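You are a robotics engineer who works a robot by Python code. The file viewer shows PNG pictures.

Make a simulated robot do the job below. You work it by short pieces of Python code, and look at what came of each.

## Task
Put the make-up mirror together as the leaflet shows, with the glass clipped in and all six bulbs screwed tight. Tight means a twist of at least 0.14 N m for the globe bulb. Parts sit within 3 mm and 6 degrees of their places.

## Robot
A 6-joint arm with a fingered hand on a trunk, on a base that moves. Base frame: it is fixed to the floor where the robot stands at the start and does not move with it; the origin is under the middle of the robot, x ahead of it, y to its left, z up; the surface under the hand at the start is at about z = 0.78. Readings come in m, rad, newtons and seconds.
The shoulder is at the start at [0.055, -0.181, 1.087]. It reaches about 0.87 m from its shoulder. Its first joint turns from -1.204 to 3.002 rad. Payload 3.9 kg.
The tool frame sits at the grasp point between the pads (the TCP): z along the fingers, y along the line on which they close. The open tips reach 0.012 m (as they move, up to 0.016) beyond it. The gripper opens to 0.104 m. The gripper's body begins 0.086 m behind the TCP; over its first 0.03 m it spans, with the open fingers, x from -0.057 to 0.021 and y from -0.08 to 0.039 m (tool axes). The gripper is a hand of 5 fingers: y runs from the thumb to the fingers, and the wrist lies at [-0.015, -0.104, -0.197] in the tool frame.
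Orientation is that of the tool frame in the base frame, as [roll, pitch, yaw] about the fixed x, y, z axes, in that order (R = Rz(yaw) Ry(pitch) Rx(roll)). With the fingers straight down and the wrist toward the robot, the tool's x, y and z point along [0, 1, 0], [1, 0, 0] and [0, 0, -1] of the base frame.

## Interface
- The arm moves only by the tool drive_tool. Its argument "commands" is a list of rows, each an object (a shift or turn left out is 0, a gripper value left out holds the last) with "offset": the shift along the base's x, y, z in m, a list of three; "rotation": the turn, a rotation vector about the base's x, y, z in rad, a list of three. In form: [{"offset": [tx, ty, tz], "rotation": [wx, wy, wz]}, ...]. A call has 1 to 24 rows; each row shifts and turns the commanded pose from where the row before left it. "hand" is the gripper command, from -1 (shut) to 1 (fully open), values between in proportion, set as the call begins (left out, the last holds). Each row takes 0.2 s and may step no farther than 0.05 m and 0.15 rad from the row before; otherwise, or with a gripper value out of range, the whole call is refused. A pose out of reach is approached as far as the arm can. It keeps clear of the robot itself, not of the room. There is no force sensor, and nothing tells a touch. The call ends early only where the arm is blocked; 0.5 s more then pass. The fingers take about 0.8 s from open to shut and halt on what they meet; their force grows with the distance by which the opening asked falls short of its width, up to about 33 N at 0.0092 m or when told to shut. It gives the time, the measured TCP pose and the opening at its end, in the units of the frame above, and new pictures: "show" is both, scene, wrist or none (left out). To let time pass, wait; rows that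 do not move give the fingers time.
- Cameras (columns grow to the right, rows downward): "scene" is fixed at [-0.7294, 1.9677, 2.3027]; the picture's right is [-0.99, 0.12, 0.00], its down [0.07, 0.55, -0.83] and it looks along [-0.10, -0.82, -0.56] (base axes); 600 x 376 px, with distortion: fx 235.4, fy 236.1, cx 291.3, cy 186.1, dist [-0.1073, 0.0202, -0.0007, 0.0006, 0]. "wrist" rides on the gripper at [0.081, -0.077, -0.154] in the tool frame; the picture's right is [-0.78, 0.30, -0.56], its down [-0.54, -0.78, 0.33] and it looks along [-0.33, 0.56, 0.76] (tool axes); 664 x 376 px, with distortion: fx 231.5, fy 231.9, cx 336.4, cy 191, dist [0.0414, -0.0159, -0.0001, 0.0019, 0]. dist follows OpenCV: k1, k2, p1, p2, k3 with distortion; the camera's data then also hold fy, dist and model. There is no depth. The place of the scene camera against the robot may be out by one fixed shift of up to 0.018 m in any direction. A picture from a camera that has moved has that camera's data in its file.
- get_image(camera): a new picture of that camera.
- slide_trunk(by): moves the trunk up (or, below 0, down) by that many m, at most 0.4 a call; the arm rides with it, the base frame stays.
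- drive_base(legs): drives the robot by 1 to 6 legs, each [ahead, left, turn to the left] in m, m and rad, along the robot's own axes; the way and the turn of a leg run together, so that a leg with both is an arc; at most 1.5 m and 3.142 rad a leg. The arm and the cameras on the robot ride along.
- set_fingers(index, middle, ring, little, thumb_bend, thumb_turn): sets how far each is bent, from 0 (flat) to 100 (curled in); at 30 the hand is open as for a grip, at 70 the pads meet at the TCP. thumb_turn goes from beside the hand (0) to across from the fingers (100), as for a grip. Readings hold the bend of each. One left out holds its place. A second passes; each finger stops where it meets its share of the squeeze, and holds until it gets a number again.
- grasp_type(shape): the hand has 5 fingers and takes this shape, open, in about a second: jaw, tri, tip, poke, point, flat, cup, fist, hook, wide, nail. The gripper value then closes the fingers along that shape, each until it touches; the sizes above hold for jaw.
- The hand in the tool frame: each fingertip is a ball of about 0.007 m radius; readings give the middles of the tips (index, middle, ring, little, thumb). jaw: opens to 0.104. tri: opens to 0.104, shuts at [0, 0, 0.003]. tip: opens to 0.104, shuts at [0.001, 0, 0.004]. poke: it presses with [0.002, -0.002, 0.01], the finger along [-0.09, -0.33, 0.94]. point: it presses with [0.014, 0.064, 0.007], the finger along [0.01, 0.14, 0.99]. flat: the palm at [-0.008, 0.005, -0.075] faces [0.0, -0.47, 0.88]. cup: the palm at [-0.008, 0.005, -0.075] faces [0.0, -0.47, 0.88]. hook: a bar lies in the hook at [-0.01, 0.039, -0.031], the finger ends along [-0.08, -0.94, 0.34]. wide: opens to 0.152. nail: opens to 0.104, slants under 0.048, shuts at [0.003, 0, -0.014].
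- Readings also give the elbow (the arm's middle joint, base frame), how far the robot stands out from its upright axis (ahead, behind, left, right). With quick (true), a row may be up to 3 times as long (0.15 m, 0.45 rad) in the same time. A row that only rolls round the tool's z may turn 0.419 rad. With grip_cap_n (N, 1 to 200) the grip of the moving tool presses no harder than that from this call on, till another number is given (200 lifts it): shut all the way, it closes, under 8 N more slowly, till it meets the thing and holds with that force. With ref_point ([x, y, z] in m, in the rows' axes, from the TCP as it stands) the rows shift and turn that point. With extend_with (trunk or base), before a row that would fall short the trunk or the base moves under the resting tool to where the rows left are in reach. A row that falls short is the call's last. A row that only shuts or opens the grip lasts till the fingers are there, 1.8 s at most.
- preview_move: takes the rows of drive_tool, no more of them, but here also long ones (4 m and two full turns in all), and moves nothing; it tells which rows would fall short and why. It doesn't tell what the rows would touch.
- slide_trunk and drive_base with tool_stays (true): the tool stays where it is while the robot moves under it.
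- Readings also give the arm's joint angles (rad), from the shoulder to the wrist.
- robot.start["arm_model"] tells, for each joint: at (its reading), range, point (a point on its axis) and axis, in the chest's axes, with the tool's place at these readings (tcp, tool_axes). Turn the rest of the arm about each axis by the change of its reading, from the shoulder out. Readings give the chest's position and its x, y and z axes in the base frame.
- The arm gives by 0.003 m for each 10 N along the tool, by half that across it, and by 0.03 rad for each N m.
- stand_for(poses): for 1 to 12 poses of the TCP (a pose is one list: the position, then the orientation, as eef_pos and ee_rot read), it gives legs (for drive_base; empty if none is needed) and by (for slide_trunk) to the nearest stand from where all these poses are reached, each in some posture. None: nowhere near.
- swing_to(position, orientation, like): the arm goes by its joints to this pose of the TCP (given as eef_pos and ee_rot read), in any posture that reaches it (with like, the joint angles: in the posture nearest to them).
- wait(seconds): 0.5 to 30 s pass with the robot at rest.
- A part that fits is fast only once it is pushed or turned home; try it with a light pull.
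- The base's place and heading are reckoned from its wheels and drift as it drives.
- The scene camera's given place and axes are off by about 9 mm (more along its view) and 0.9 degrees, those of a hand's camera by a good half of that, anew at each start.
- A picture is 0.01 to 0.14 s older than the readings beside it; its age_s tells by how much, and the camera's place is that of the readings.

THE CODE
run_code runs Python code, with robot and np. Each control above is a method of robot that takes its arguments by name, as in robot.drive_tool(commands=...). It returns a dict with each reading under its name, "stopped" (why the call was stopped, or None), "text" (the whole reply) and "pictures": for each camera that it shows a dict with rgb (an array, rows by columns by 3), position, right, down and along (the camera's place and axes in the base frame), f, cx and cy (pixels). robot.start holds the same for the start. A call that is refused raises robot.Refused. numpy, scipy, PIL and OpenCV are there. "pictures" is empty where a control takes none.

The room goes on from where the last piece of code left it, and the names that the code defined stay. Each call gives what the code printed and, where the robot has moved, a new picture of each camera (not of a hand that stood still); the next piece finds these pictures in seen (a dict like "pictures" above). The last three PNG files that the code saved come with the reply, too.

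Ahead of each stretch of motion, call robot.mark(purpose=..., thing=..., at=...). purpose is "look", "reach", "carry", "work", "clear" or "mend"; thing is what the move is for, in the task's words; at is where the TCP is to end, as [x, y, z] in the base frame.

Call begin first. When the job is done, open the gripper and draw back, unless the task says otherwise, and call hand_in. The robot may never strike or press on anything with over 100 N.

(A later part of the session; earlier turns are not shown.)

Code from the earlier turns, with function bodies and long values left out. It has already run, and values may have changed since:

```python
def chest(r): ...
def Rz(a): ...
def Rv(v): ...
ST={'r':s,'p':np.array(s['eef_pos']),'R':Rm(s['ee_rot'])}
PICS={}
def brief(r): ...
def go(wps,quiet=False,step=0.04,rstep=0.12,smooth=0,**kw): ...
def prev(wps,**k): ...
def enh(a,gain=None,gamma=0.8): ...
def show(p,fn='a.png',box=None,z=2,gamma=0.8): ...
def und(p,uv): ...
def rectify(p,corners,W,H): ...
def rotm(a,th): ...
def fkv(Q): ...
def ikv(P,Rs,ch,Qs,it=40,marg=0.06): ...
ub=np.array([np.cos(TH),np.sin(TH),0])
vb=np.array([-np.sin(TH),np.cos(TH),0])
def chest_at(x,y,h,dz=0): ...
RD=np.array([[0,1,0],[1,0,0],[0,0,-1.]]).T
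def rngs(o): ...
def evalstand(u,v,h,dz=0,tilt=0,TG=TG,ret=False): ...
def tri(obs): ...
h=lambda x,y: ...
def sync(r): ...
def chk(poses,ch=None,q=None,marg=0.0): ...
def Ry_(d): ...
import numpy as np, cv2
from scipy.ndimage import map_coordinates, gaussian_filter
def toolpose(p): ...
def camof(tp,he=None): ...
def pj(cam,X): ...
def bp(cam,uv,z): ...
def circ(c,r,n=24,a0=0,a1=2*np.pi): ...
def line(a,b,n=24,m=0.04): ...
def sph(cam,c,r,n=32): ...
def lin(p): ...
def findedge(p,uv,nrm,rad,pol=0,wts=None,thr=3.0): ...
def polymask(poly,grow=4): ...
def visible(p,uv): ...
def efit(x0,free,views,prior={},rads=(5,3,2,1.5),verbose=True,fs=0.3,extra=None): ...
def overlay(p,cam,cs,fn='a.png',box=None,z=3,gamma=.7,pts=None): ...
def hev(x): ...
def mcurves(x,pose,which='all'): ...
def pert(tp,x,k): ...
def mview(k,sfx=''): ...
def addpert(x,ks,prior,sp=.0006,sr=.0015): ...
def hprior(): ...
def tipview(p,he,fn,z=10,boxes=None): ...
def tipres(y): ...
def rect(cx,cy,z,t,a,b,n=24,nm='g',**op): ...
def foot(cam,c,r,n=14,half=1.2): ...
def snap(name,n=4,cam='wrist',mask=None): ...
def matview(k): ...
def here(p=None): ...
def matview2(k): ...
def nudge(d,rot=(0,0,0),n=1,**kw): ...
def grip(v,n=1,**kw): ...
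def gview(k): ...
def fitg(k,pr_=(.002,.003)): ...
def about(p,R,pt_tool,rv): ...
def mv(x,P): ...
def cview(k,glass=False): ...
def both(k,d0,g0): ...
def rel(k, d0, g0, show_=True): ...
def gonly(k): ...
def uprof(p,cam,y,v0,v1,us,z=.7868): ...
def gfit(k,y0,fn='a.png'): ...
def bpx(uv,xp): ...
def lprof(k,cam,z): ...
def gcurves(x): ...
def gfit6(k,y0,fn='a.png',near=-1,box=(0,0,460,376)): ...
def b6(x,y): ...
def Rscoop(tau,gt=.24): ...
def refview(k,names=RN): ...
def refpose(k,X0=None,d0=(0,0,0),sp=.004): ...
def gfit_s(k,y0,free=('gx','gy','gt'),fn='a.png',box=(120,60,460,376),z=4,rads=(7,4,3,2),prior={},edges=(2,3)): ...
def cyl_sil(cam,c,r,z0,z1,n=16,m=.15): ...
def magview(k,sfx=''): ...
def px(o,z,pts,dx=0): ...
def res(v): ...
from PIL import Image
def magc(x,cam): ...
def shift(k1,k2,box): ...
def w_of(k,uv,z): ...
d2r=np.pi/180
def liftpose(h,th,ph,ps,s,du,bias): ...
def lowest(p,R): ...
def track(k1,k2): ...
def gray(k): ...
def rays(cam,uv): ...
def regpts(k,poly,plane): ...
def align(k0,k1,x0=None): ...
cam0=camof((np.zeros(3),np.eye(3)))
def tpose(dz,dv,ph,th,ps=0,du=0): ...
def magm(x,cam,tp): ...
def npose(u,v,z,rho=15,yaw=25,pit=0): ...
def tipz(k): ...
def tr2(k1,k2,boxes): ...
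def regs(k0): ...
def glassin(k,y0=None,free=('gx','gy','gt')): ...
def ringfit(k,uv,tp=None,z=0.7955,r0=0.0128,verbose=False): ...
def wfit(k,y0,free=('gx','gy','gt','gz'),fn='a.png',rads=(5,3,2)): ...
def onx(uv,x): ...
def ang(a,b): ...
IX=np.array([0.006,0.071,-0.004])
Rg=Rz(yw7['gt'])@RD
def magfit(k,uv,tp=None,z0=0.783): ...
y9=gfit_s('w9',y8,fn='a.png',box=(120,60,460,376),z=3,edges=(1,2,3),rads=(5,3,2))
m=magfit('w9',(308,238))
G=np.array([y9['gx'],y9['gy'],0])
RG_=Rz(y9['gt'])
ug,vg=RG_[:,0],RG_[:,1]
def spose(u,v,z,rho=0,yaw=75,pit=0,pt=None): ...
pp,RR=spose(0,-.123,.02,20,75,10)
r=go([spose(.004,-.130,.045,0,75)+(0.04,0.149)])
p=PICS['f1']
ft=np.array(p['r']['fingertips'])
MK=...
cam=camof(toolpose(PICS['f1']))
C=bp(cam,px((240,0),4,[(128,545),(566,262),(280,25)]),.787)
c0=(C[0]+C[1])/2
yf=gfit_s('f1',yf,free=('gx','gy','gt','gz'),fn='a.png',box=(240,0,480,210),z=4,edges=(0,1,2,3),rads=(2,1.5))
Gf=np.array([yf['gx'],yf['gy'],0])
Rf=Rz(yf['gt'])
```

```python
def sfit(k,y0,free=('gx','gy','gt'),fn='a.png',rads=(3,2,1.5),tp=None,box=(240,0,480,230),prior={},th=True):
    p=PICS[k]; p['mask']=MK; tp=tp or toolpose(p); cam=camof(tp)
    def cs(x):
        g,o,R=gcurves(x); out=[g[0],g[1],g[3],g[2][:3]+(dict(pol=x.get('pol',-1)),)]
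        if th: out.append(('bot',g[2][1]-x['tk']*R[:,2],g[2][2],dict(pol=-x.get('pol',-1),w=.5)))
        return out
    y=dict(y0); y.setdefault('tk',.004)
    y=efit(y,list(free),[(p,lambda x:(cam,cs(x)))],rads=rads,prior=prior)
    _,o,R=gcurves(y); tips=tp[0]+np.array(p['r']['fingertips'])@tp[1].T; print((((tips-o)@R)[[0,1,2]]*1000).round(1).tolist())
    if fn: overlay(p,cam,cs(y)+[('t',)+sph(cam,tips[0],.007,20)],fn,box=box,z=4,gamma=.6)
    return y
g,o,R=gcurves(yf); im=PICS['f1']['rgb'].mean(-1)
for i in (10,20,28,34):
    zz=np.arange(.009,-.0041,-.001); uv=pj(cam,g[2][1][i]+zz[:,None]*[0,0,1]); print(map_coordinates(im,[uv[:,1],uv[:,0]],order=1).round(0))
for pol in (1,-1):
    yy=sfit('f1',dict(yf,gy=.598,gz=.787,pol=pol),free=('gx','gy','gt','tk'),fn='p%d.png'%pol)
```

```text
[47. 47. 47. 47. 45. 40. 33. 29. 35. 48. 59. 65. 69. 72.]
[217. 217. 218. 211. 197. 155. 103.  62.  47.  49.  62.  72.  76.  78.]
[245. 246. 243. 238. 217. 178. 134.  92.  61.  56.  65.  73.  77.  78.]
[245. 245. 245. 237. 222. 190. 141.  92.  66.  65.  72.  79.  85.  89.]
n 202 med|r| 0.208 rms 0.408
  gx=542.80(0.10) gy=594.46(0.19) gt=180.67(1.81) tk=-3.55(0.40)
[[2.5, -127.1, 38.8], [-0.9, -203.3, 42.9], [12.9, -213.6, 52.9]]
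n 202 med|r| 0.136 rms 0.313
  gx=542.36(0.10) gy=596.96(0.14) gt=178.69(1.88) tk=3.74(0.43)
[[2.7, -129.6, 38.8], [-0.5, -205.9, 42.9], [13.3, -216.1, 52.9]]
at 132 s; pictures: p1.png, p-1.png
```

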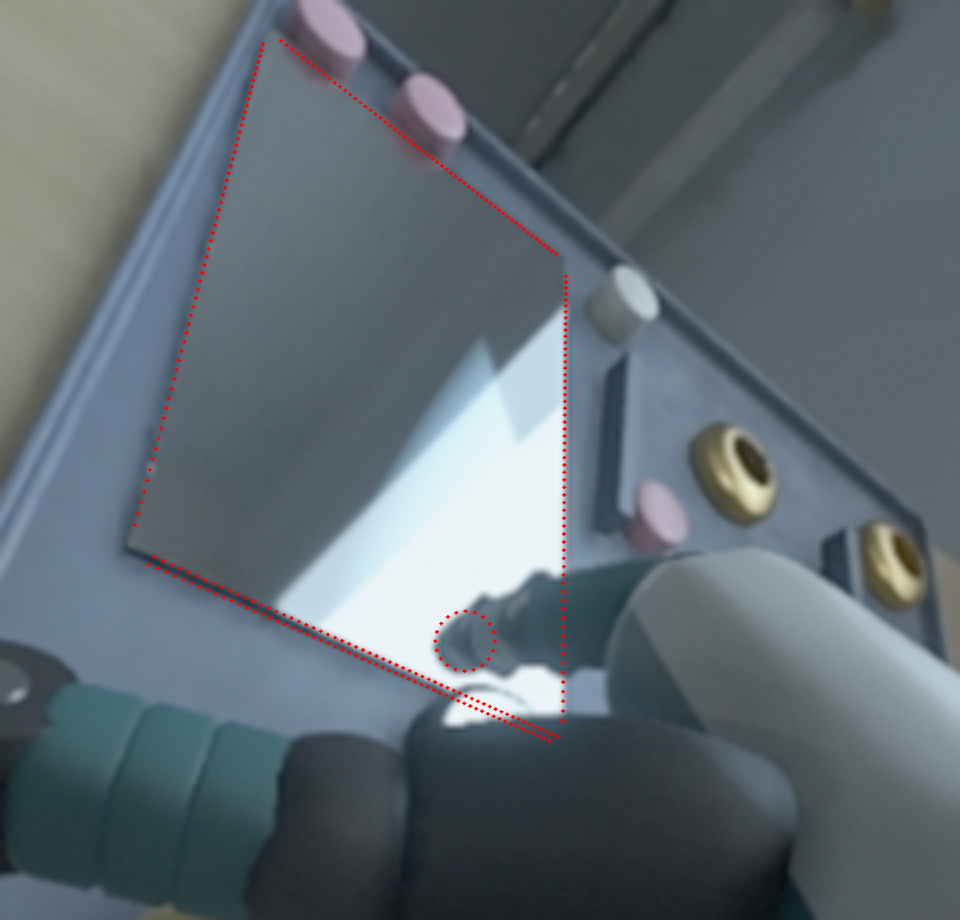

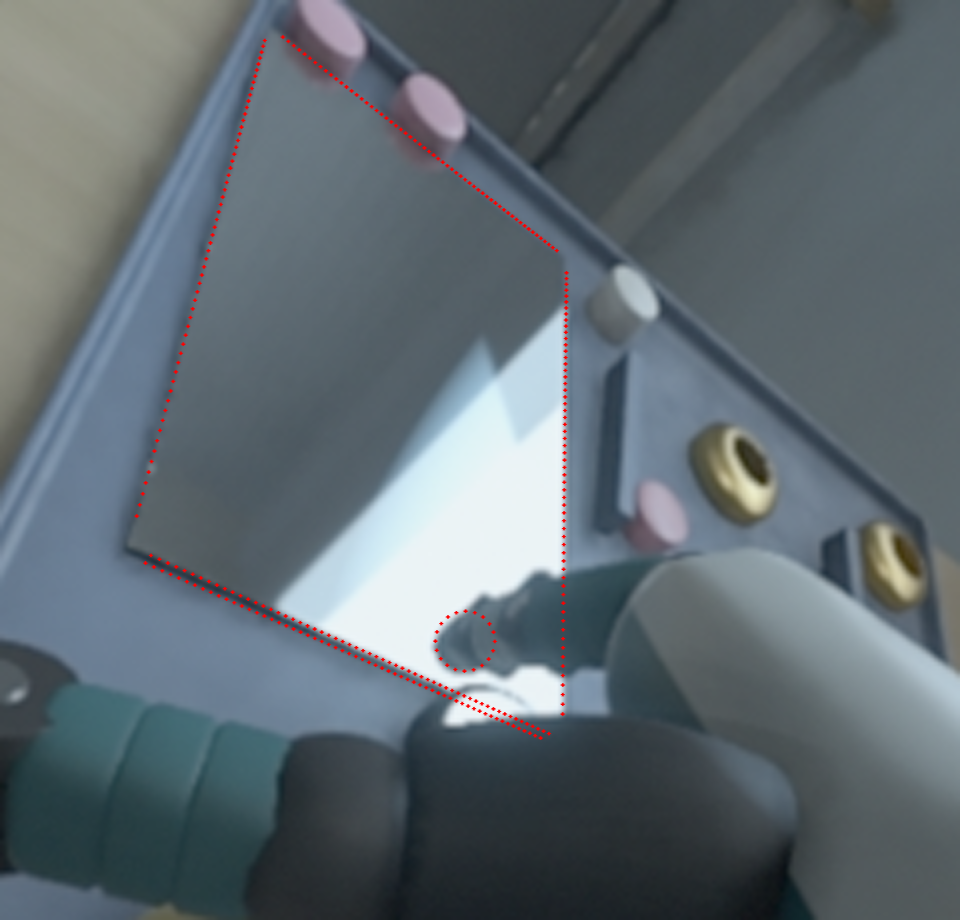

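```python
yf=yy; G=np.array([yf['gx'],yf['gy'],0]); RG_=Rz(yf['gt']); ug,vg=RG_[:,0],RG_[:,1]
r=robot.set_fingers(middle=72); ST['r']=r; print(r['bend'],r['fingertips'])
IX=np.array([0.0072,0.0703,-0.0035]); MD=np.array(r['fingertips'][1])
rho0=-np.degrees(np.arctan2((MD[2]+.0097)-(IX[2]+.007),IX[1]-MD[1])); print(rho0)
tp=toolpose(PICS['f1']); off=ST['p']-np.array([0.5714,0.3993,0.8218]); Roff=ST['R']@tp[1].T
def cmd(pose): return pose[0]+off,pose[1]
r=go([cmd(spose(0.0,-.128,.022,rho0)),cmd(spose(0.0,-.127,.012,rho0))])
p=snap('f2',n=3); y2=sfit('f2',yf,free=('gx','gy','gt','gz'),box=(200,0,480,230)); print(r['fingertips'])
```

```text
[22.0, 72.0, 80.0, 91.0, 34.0, 19.0] [[0.0072, 0.0703, -0.0035], [-0.0104, 0.0029, 0.0], [-0.025, -0.0105, -0.0184], [-0.0312, -0.0153, -0.0493], [0.0985, -0.0421, -0.0543]]
-5.255740579905379
t 134.3 pos [0.5667, 0.4008, 0.7983] rot [-3.05, -0.002, 3.058] gap 0.1392 q [0.642, 0.478, 0.0, 1.213, 0.972, -1.78, -1.403] stopped None
  err mm [ 1.2358 -2.3085 -1.8543] rad [0.0003 0.002  0.0013]
f2 4 tcp [0.564  0.3989 0.7982] err mm [-1.4992 -4.1877 -1.9551] rot err [-0.0007  0.007   0.0004]
n 173 med|r| 0.102 rms 0.198
  gx=541.97(0.10) gy=596.02(0.20) gt=177.99(1.49) gz=786.83(0.17)
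[[-2.0, -128.1, 8.4], [-2.5, -197.8, 11.0], [8.8, -212.8, 30.5]]
[[0.0072, 0.0703, -0.0035], [-0.0104, 0.0029, 0.0], [-0.025, -0.0105, -0.0184], [-0.0311, -0.0147, -0.0488], [0.0985, -0.0421, -0.0543]]
at 134 s; pictures: scene, wrist, a.png
```

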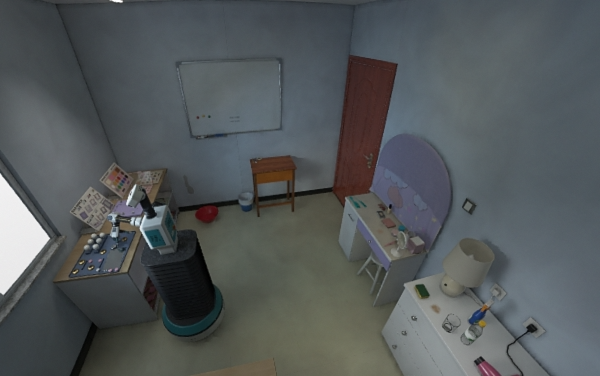

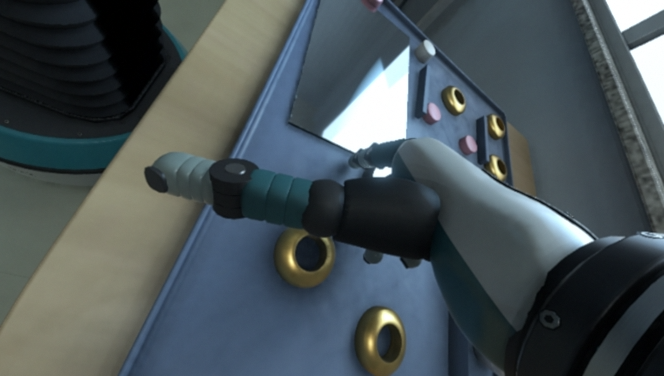

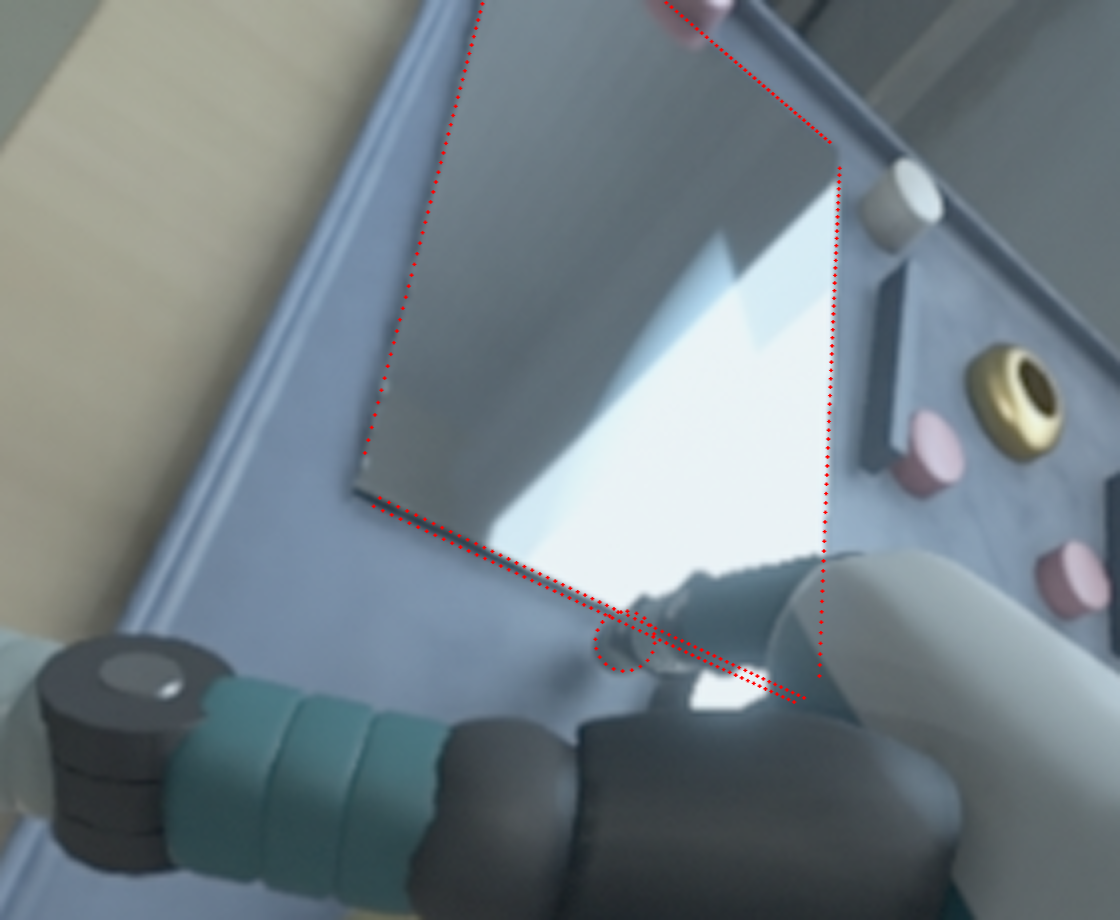

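```python
robot.mark(purpose='work',thing='glass (raise its edge with the back of the nail)',at=(ST['p']+0.006*vg+[0,0,-.005]).round(4).tolist())
Pa=ST['p'].copy(); Ra=ST['R'].copy(); xa=Ra[:,0].copy()
r=go([(Pa+0.001*vg-0.001*ug+[0,0,-.0048],Ra),(Pa+0.0055*vg-0.001*ug+[0,0,-.0052],Ra)])
p=snap('f3',n=2); y3=sfit('f3',y2,free=('gx','gy','gt','gz'),fn=None); print(r['fingertips'][:2])
Pb=ST['p'].copy()
r=go([(Pb+[0,0,-.0075],Rv(1.0*d2r*xa)@Ra,0.004)])
p=snap('f4',n=2); y4=sfit('f4',y3,free=('gx','gy','gt','gz'),fn=None); print(r['fingertips'][:2])
a=np.concatenate([show(PICS[k],'tmp.png',box=(320,125,400,195),z=7,gamma=.5) for k in ['f2','f3','f4']],1); Image.fromarray(a).save('a.png')
```

```text
t 135.2 pos [0.5647, 0.4065, 0.794] rot [-3.054, -0.002, 3.06] gap 0.1391 q [0.628, 0.468, 0.0, 1.223, 0.967, -1.772, -1.398] stopped None
  err mm [ 1.1975 -1.8432 -0.9543] rad [0.0043 0.0016 0.0033]
f3 3 tcp [0.564  0.4069 0.7932] err mm [ 0.5457 -1.4788 -1.7206] rot err [0.0025 0.0051 0.0008]
n 168 med|r| 0.104 rms 0.294
  gx=544.19(0.10) gy=597.18(0.19) gt=178.41(1.51) gz=787.55(0.16)
[[-2.2, -121.4, 0.9], [-3.4, -190.7, 5.4], [7.7, -205.8, 24.8]]
[[0.0064, 0.0703, -0.0015], [-0.0104, 0.0029, 0.0]]
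t 136.1 pos [0.5644, 0.407, 0.7926] rot [-3.054, 0.0, 3.059] gap 0.139 q [0.634, 0.464, 0.0, 1.206, 0.962, -1.763, -1.41] stopped None
  err mm [ 0.8975 -1.3432  5.1457] rad [ 0.0215 -0.0018  0.0023]
f4 3 tcp [0.5635 0.406  0.7904] err mm [-0.0079 -2.3767  2.9935] rot err [ 0.0195  0.0008 -0.0009]
n 166 med|r| 0.122 rms 0.214
  gx=543.48(0.11) gy=597.51(0.20) gt=177.33(1.64) gz=787.23(0.17)
[[-3.4, -121.0, 0.2], [-3.4, -192.4, 3.0], [7.8, -207.1, 22.4]]
[[0.0082, 0.0714, -0.0034], [-0.0104, 0.0025, 0.0]]
at 136 s; pictures: scene, wrist, tmp.png, a.png
```

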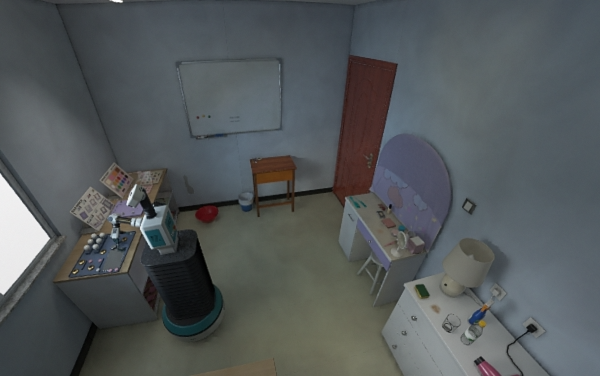

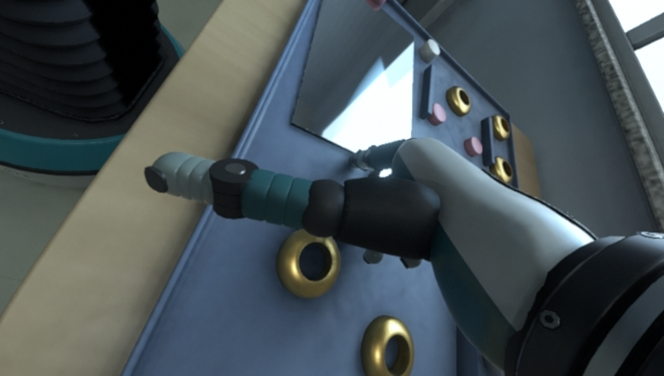

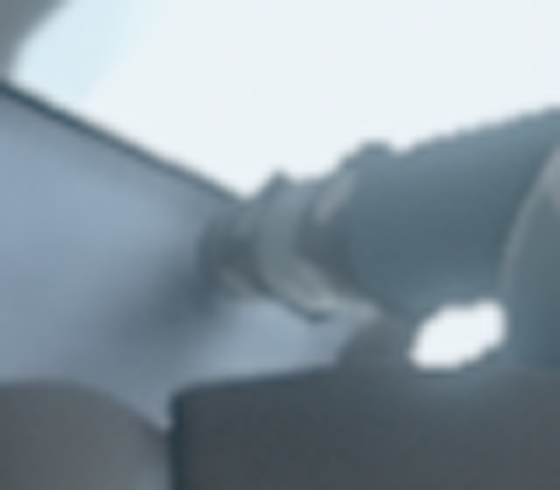

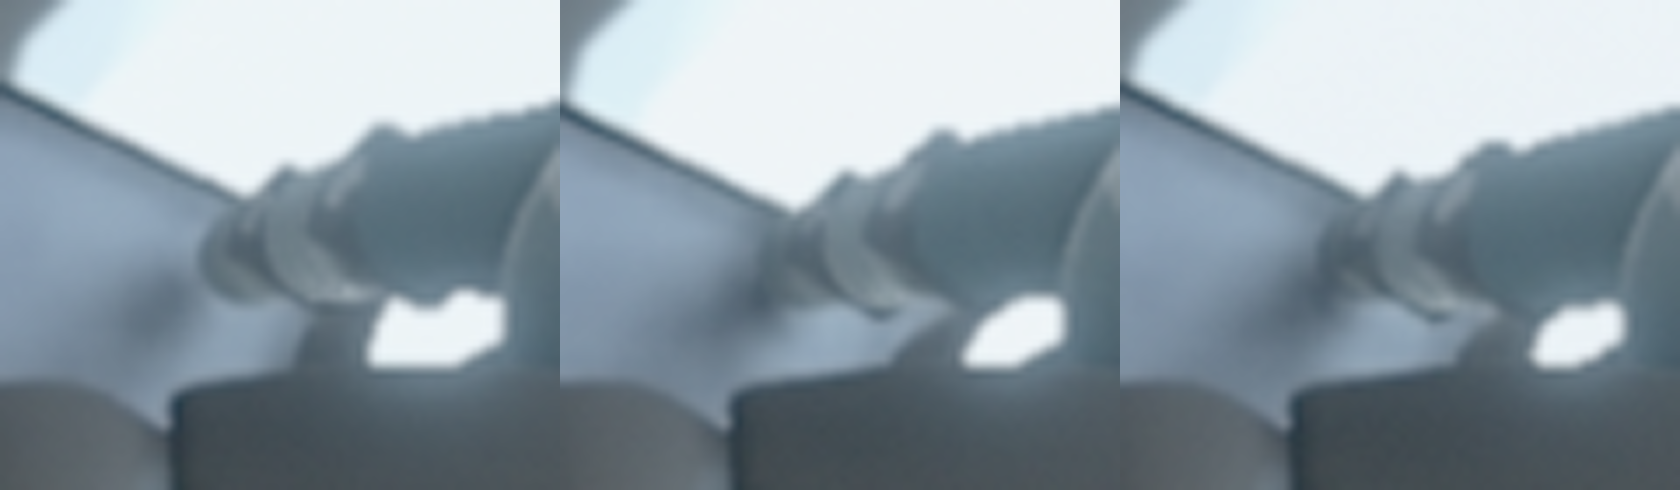

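```python
r=nudge([0,0,-.003])
r=robot.set_fingers(index=16); ST['r']=r; brief(r); print(r['bend'],r['fingertips'][:2])
p=snap('f5',n=2); y5=sfit('f5',y4,free=('gx','gy','gt','gz'),fn=None)
BX=[('DIP',(352,143,375,172)),('corner',(280,112,310,138)),('reflA',(315,118,345,140)),('reflB',(372,60,400,100)),('r5',(442,82,476,120)),('r2',(275,240,345,300)),('base',(10,120,130,190)),('window',(575,50,660,140))]
tr2('f4','f5',BX)
a=np.concatenate([show(PICS[k],'tmp.png',box=(280,95,420,205),z=6,gamma=.5) for k in ['f4','f5']],1); Image.fromarray(a).save('a.png')
```

```text
t 136.8 pos [0.5649, 0.407, 0.7928] rot [-3.054, 0.003, 3.061] gap 0.1389 q [0.637, 0.464, 0.0, 1.199, 0.962, -1.761, -1.417] stopped None
t 138.1 pos [0.5661, 0.4034, 0.7893] rot [-3.046, 0.005, 3.054] gap 0.1398 q [0.632, 0.464, 0.0, 1.206, 0.953, -1.758, -1.412] stopped None
[19.0, 73.0, 80.0, 91.0, 34.0, 19.0] [[0.009, 0.0734, -0.0035], [-0.01, -0.0003, -0.0009]]
f5 3 tcp [0.5624 0.4044 0.7882] err mm [-1.0666 -3.9837  3.7262] rot err [ 0.0127 -0.0017 -0.0033]
n 167 med|r| 0.077 rms 0.18
  gx=541.24(0.10) gy=598.63(0.18) gt=177.55(1.36) gz=785.90(0.15)
[[-2.8, -121.8, -1.3], [-3.9, -197.8, 3.2], [8.4, -209.9, 21.6]]
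   DIP [ 0.44 -2.07] 0.983;   corner [ 0.49 -4.13] 0.997;   reflA [ 0.81 -3.52] 0.999;   reflB [ 0.3  -2.72] 1.0;   r5 [ 0.83 -2.88] 0.998;   r2 [ 0.41 -3.6 ] 0.984;   base [-1.79 -3.22] 0.999;   window [ 0.93 -2.05] 0.999;
at 138 s; pictures: scene, wrist, tmp.png, a.png
```

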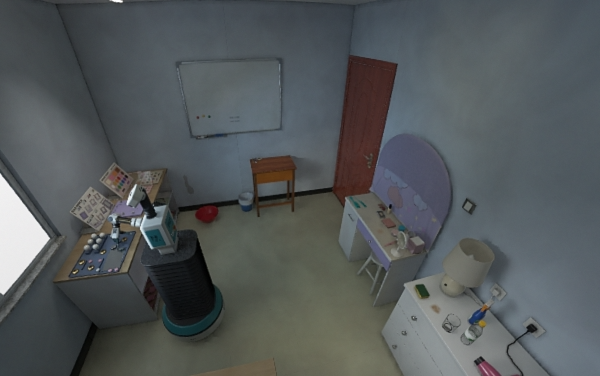

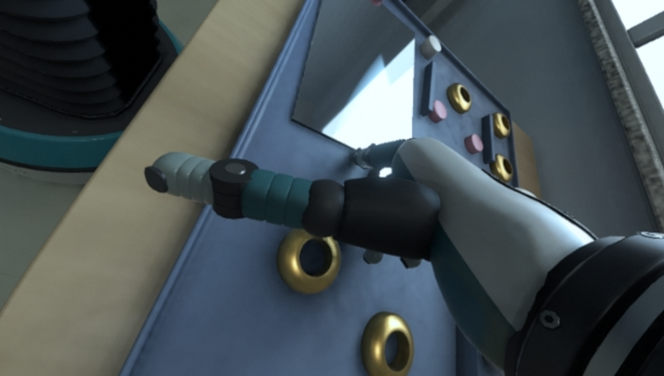

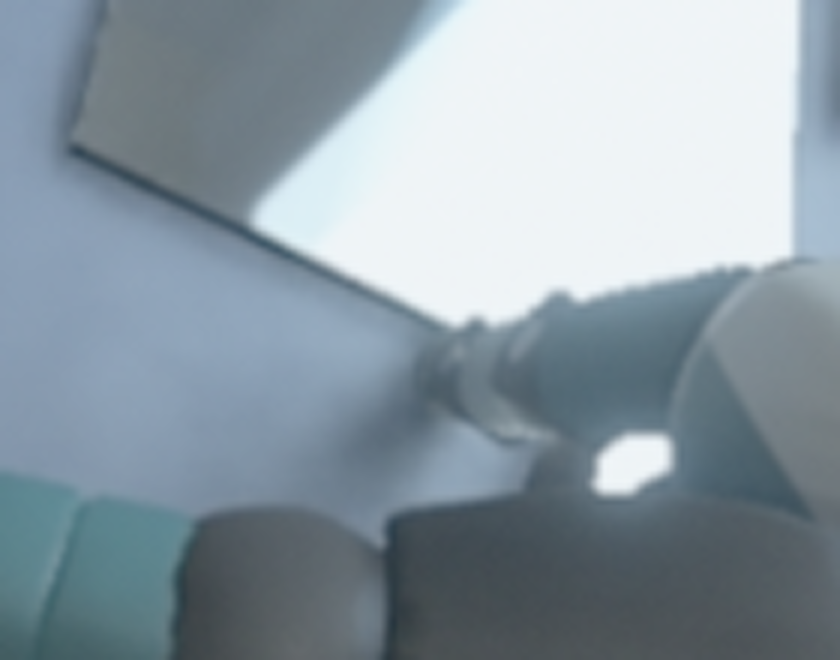

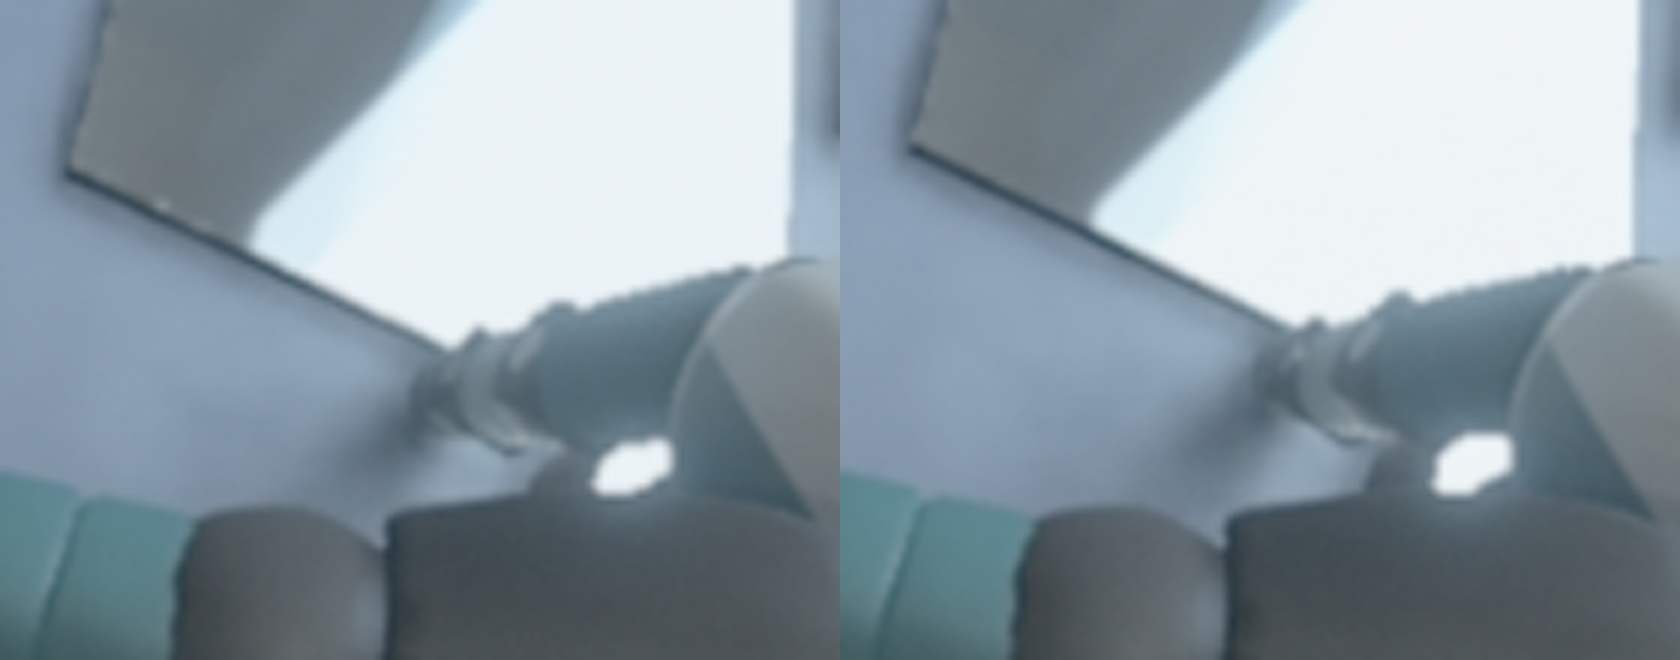

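```python
Pc0=ST['p'].copy(); Rc0=ST['R'].copy(); PV=np.array([-0.010,0.003,0.0085])
def rock(deg,adv,dz=0):
    p_,R_=about(Pc0,Rc0,PV,deg*d2r*ug); return p_+adv*vg+[0,0,dz],R_
r=go([rock(4,.0005,.0003),rock(8.7,.0013,.0005)],rstep=.149); print(r['bend'],r['fingertips'][:2])
p=snap('f6',n=2)
a=np.concatenate([show(PICS[k],'tmp.png',box=(260,60,430,205),z=5,gamma=.5) for k in ['f5','f6']],1); Image.fromarray(a).save('b.png')
y6_=sfit('f6',y5,free=('gx','gy','gt','gz','ga','gb'),rads=(7,4,2),prior={'gx':(y5['gx'],.002),'gy':(y5['gy'],.003),'gb':(0,.01)},box=(200,0,480,230))
```

```text
t 139.0 pos [0.5661, 0.4041, 0.7886] rot [3.105, -0.031, 3.058] gap 0.1381 q [0.684, 0.499, 0.0, 1.065, 1.094, -1.754, -1.468] stopped None
  err mm [ 2.5913 -4.2091  3.6528] rad [-0.0016 -0.0083 -0.0015]
[19.0, 74.0, 80.0, 91.0, 34.0, 19.0] [[0.0116, 0.0721, -0.0044], [-0.0096, 0.0008, -0.0034]]
f6 2 tcp [0.5642 0.4062 0.7882] err mm [ 0.6471 -2.1089  3.2917] rot err [ 0.0007 -0.0003 -0.0016]
n 194 med|r| 0.147 rms 1.663
  gx=546.84(0.12) gy=599.60(0.92) gt=203.54(2.26) gz=786.95(0.53) ga=0.29(2.65) gb=-4.59(4.27)
[[-12.6, -120.8, 9.0], [-12.6, -195.0, 4.5], [-0.6, -210.9, 18.4]]
at 140 s; pictures: scene, wrist, tmp.png, b.png, a.png
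```

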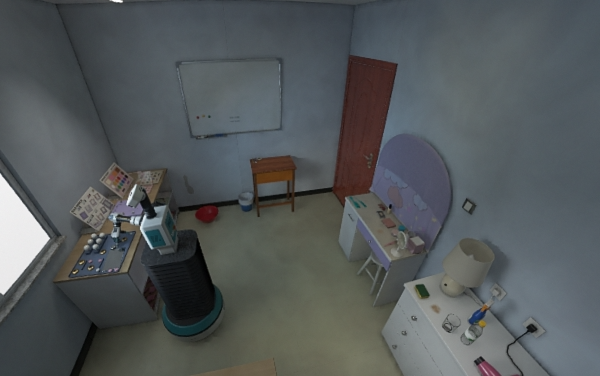

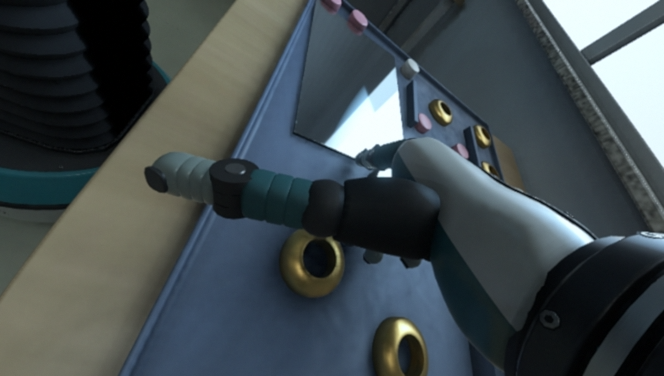

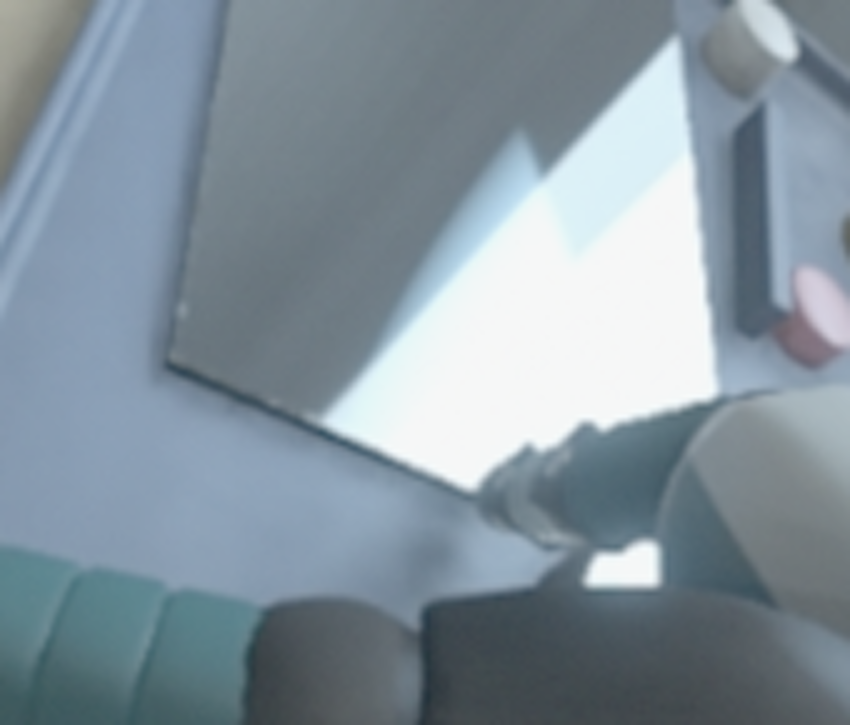

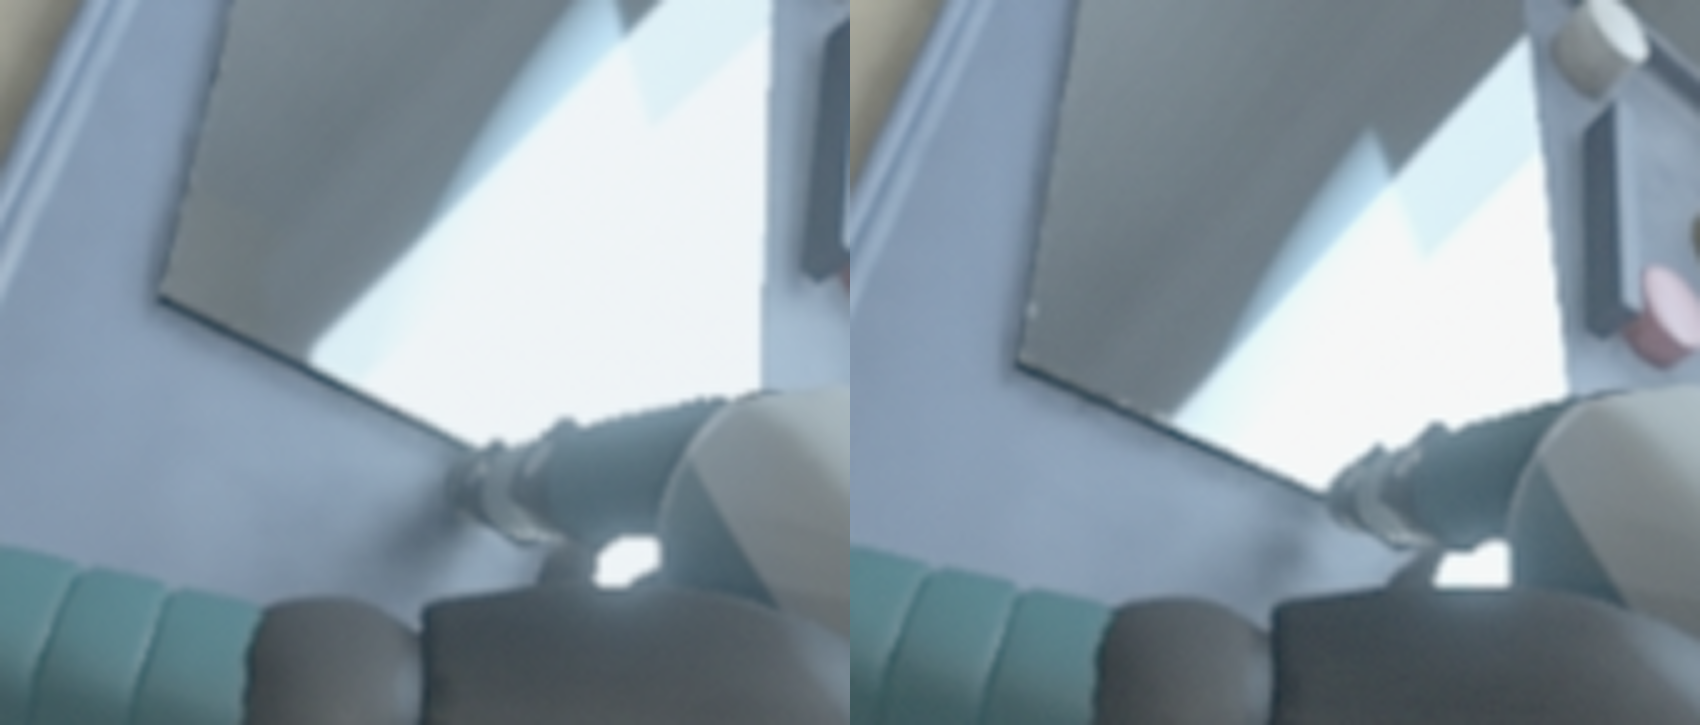

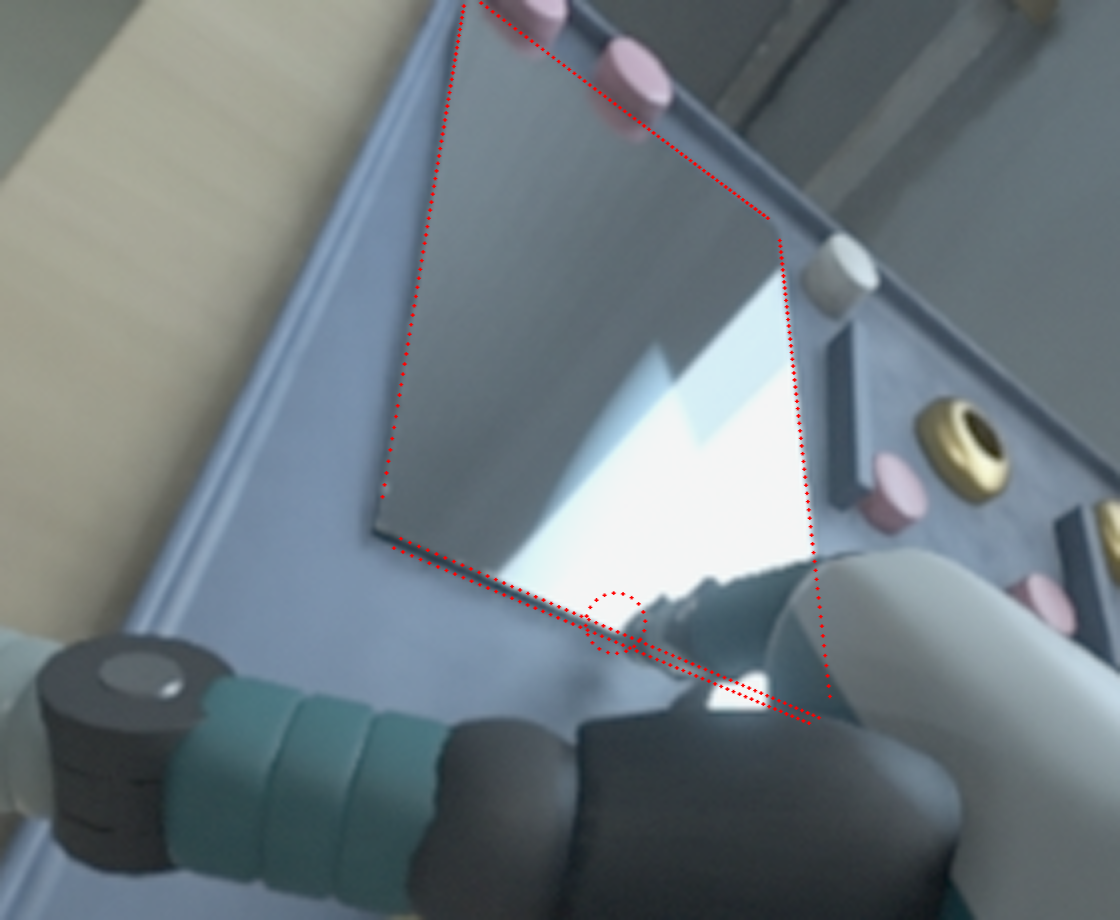

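```python
r=robot.get_image(camera='wrist'); print(r.keys()); print(r['text'])
p=snap('f7',n=3); tr2('f6','f7',[('DIP',(355,145,378,175))])
cam=camof(toolpose(p))
pts=[('t',)+sph(cam0,np.array(a),.007,20) for a in ([0.0116,0.0721,-0.0044],)]
a=[overlay(PICS[k],cam0,[('t',)+sph(cam0,np.array(PICS[k]['r']['fingertips'][0]),.007,20)],None,box=(335,128,405,190),z=8,gamma=.5) for k in ('f2','f5','f7')]
Image.fromarray(np.concatenate(a,1)).save('a.png')
```

```text
dict_keys(['stopped', 'text', 'taken', 'pictures'])
taken
f7 4 tcp [0.5642 0.4062 0.7882] err mm [ 0.6471 -2.1089  3.2917] rot err [ 0.0007 -0.0003 -0.0016]
   DIP [-0.01 -0.04] 1.0;
at 140 s; pictures: a.png
```

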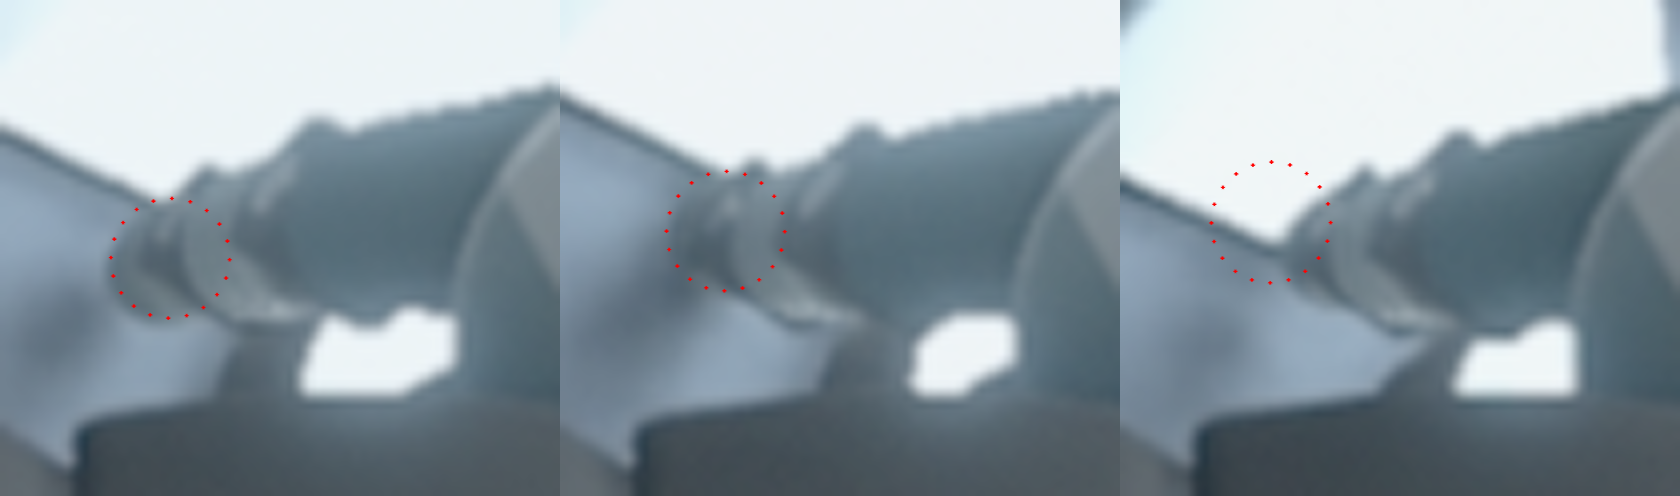

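```python
r=robot.wait(seconds=0.5); ST['r']=r; brief(r); print(r['bend'],r['fingertips'][:3])
p=snap('f8',n=3); tr2('f7','f8',[('DIP',(355,145,378,175)),('corner',(283,122,310,146))])
y8=sfit('f8',dict(y5,gx=.5465,gy=.5996,gt=.203),free=('gx','gy','gt','gz'),rads=(4,2,1.5),box=(200,0,480,230))
```

```text
t 140.1 pos [0.5653, 0.4034, 0.7887] rot [3.102, -0.034, 3.057] gap 0.1422 q [0.686, 0.499, 0.0, 1.061, 1.096, -1.754, -1.47] stopped None
[15.0, 73.0, 80.0, 91.0, 34.0, 19.0] [[0.0084, 0.0776, -0.0071], [-0.0096, 0.0008, -0.0034], [-0.025, -0.0105, -0.0184]]
f8 4 tcp [0.5635 0.4049 0.7874] err mm [ 0.0388 -3.4024  2.453 ] rot err [ 0.0007 -0.0023 -0.0052]
   DIP [-3.14 -6.39] 0.906;   corner [-0.34 -2.01] 0.996;
n 196 med|r| 0.115 rms 0.232
  gx=545.71(0.09) gy=599.88(0.25) gt=200.95(1.34) gz=785.94(0.18)
[[-7.2, -118.2, 11.8], [-11.9, -196.7, 4.5], [-0.0, -212.6, 18.5]]
at 140 s; pictures: scene, wrist, a.png
```

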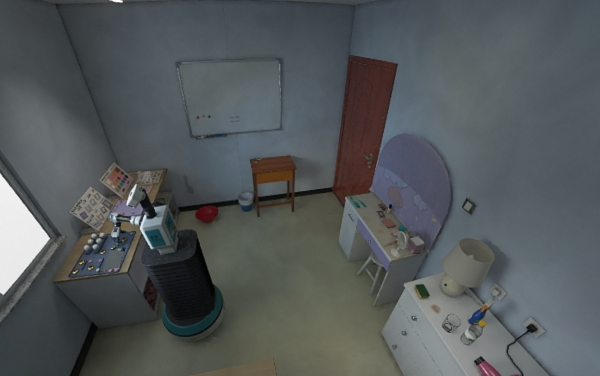

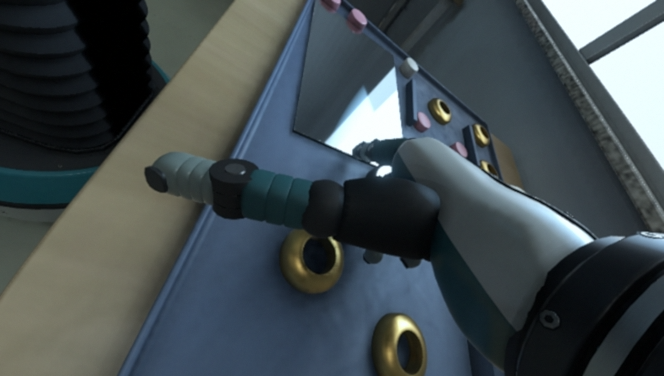

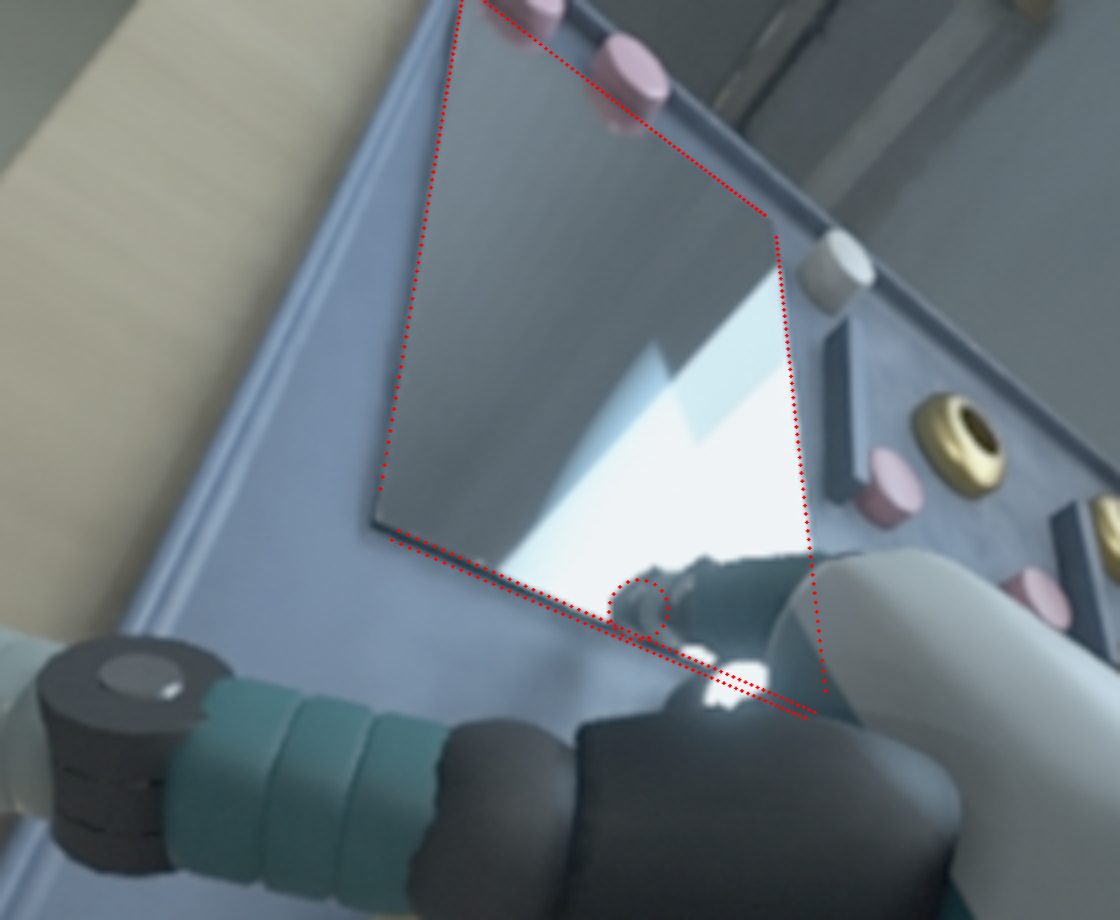

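```python
G=np.array([y8['gx'],y8['gy'],0]); RG_=Rz(y8['gt']); ug,vg=RG_[:,0],RG_[:,1]; y9['gt']=y8['gt']
ch0=chest(ST['r']); print(ch0[0], ST['r']['robot x, y, heading'] if 'robot x, y, heading' in ST['r'] else [k for k in ST['r']])
for dv,du,dz in ((0,.03,0),(0,.03,-.05),(-.06,.03,0),(-.1,.02,0),(-.1,.03,-.04),(-.13,.01,0)):
    ch=(ch0[0]+dv*vb+du*ub+[0,0,dz],ch0[1]); print(dv,du,dz)
    chk([spose(0,-.123,.025,-6,90),spose(0,-.123,.007,-8,90),spose(0,-.123,.026,10,90),spose(0,-.11,.03,28,90),(G-.09*vg+[0,0,.8],Rg)],ch=ch)
```

```text
[0.003  0.6974 1.2145] [0.0219, 0.7048, 0.121]
0 0.03 0
[0.591 0.412 0.812] [ 0.74  0.43  0.    1.12  0.9  -1.94 -1.67] OK
[0.591 0.412 0.796] [ 0.72  0.4   0.    1.1   0.84 -1.9  -1.69] OK
[0.591 0.414 0.793] [ 0.95  0.46  0.    0.57  1.03 -1.88 -1.93] OK
[0.587 0.434 0.777] [ 0.8   0.5   0.    0.7   1.41 -1.98 -1.86] FAIL 0.046
[0.564 0.512 0.8  ] [ 0.19  0.12  0.    1.88  0.15 -1.38 -0.02] OK
0 0.03 -0.05
[0.591 0.412 0.812] [ 0.76  0.46  0.    1.24  0.97 -2.01 -1.56] FAIL 0.010
[0.591 0.412 0.796] [ 0.74  0.44  0.    1.23  0.91 -2.01 -1.59] FAIL 0.001
[0.591 0.414 0.793] [ 0.86  0.51  0.    0.89  1.18 -1.99 -1.71] OK
[0.587 0.434 0.777] [ 1.16  0.48  0.    0.3   1.16 -1.97 -2.08] FAIL 0.016
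[0.564 0.512 0.8  ] [ 0.25  0.14  0.    1.98  0.16 -1.53  0.  ] OK
-0.06 0.03 0
[0.591 0.412 0.812] [ 0.67  0.33  0.    1.28  0.86 -1.96 -1.54] OK
[0.591 0.412 0.796] [ 0.66  0.3   0.    1.26  0.79 -1.93 -1.57] OK
[0.591 0.414 0.793] [ 0.75  0.4   0.    0.98  1.13 -1.89 -1.68] OK
[0.587 0.434 0.777] [ 1.04  0.39  0.    0.3   1.21 -1.85 -2.06] FAIL 0.010
[0.564 0.512 0.8  ] [ 0.21 -0.11  0.    1.88 -0.06 -1.39 -0.09] OK
-0.1 0.02 0
[0.591 0.412 0.812] [ 0.69  0.24  0.    1.28  0.78 -1.95 -1.51] OK
[0.591 0.412 0.796] [ 0.68  0.21  0.    1.26  0.72 -1.92 -1.54] OK
[0.591 0.414 0.793] [ 0.74  0.33  0.    1.03  1.09 -1.87 -1.62] OK
[0.587 0.434 0.777] [ 0.98  0.34  0.    0.38  1.24 -1.82 -1.96] FAIL 0.003
[0.564 0.512 0.8  ] [ 0.24 -0.24  0.    1.82 -0.18 -1.35 -0.12] FAIL 0.012
-0.1 0.03 -0.04
[0.591 0.412 0.812] [ 0.68  0.27  0.    1.43  0.86 -2.01 -1.4 ] FAIL 0.015
[0.591 0.412 0.796] [ 0.66  0.24  0.    1.42  0.78 -2.01 -1.44] FAIL 0.007
[0.591 0.414 0.793] [ 0.69  0.37  0.    1.24  1.19 -1.94 -1.46] OK
[0.587 0.434 0.777] [ 0.76  0.4   0.    0.91  1.44 -1.9  -1.63] OK
[0.564 0.512 0.8  ] [ 0.26 -0.27  0.    1.93 -0.21 -1.48 -0.15] OK
-0.13 0.01 0
[0.591 0.412 0.812] [ 0.71  0.16  0.    1.26  0.72 -1.94 -1.5 ] OK
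[0.591 0.412 0.796] [ 0.7   0.14  0.    1.23  0.65 -1.91 -1.53] OK
[0.591 0.414 0.793] [ 0.75  0.27  0.    1.03  1.05 -1.86 -1.59] OK
[0.587 0.434 0.777] [ 0.99  0.29  0.    0.38  1.23 -1.78 -1.94] FAIL 0.002
[0.564 0.512 0.8  ] [ 0.27 -0.33  0.    1.75 -0.27 -1.32 -0.12] OK
at 140 s; pictures: none, as the robot has not moved
```

```python
import inspect
p=snap('n0',4); show(p,'a.png',z=2,gamma=.7)
ps=snap('s_n0',6,cam='scene'); show(ps,'b.png',box=(150,60,380,260),z=5,gamma=.8)
print(list(PICS.keys()))
```

```text
n0 5 tcp [0.5635 0.4049 0.7874] err mm [ 0.0388 -3.4024  2.453 ] rot err [ 0.0007 -0.0023 -0.0052]
['leaf1', 'sc1', 'm1', 'w0', 'mat1', 'g1', 'g2', 'g3', 'g4', 'g5', 'g6', 'sc2', 'g7', 'g8', 'g9', 'g10', 'g11', 'g12', 'g13', 'g14', 'g15', 'g16', 'g17', 'g18', 'g19', 'g20', 'g21', 'g22', 'g23', 'g24', 'n1', 's1', 's2', 's3', 's4', 's5', 's6', 's7', 's8', 's9', 'sc3', 's10', 'a1', 'a2', 'a3', 'a4', 'a5', 'a6', 'a7', 'a8', 'a9', 'a10', 'a11', 'a12', 'n2', 'n3', 'n4', 'n5', 'n6', 'n70', 'n71', 'n72', 'n8', 'n9', 'n10', 'n11', 'n12', 'w1', 'w2', 'w3', 'w4', 'w5', 'w6', 'w7', 'w8', 'w9', 'f1', 'f2', 'f3', 'f4', 'f5', 'f6', 'f7', 'f8', 'n0', 's_n0']
at 140 s; pictures: a.png, b.png
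```

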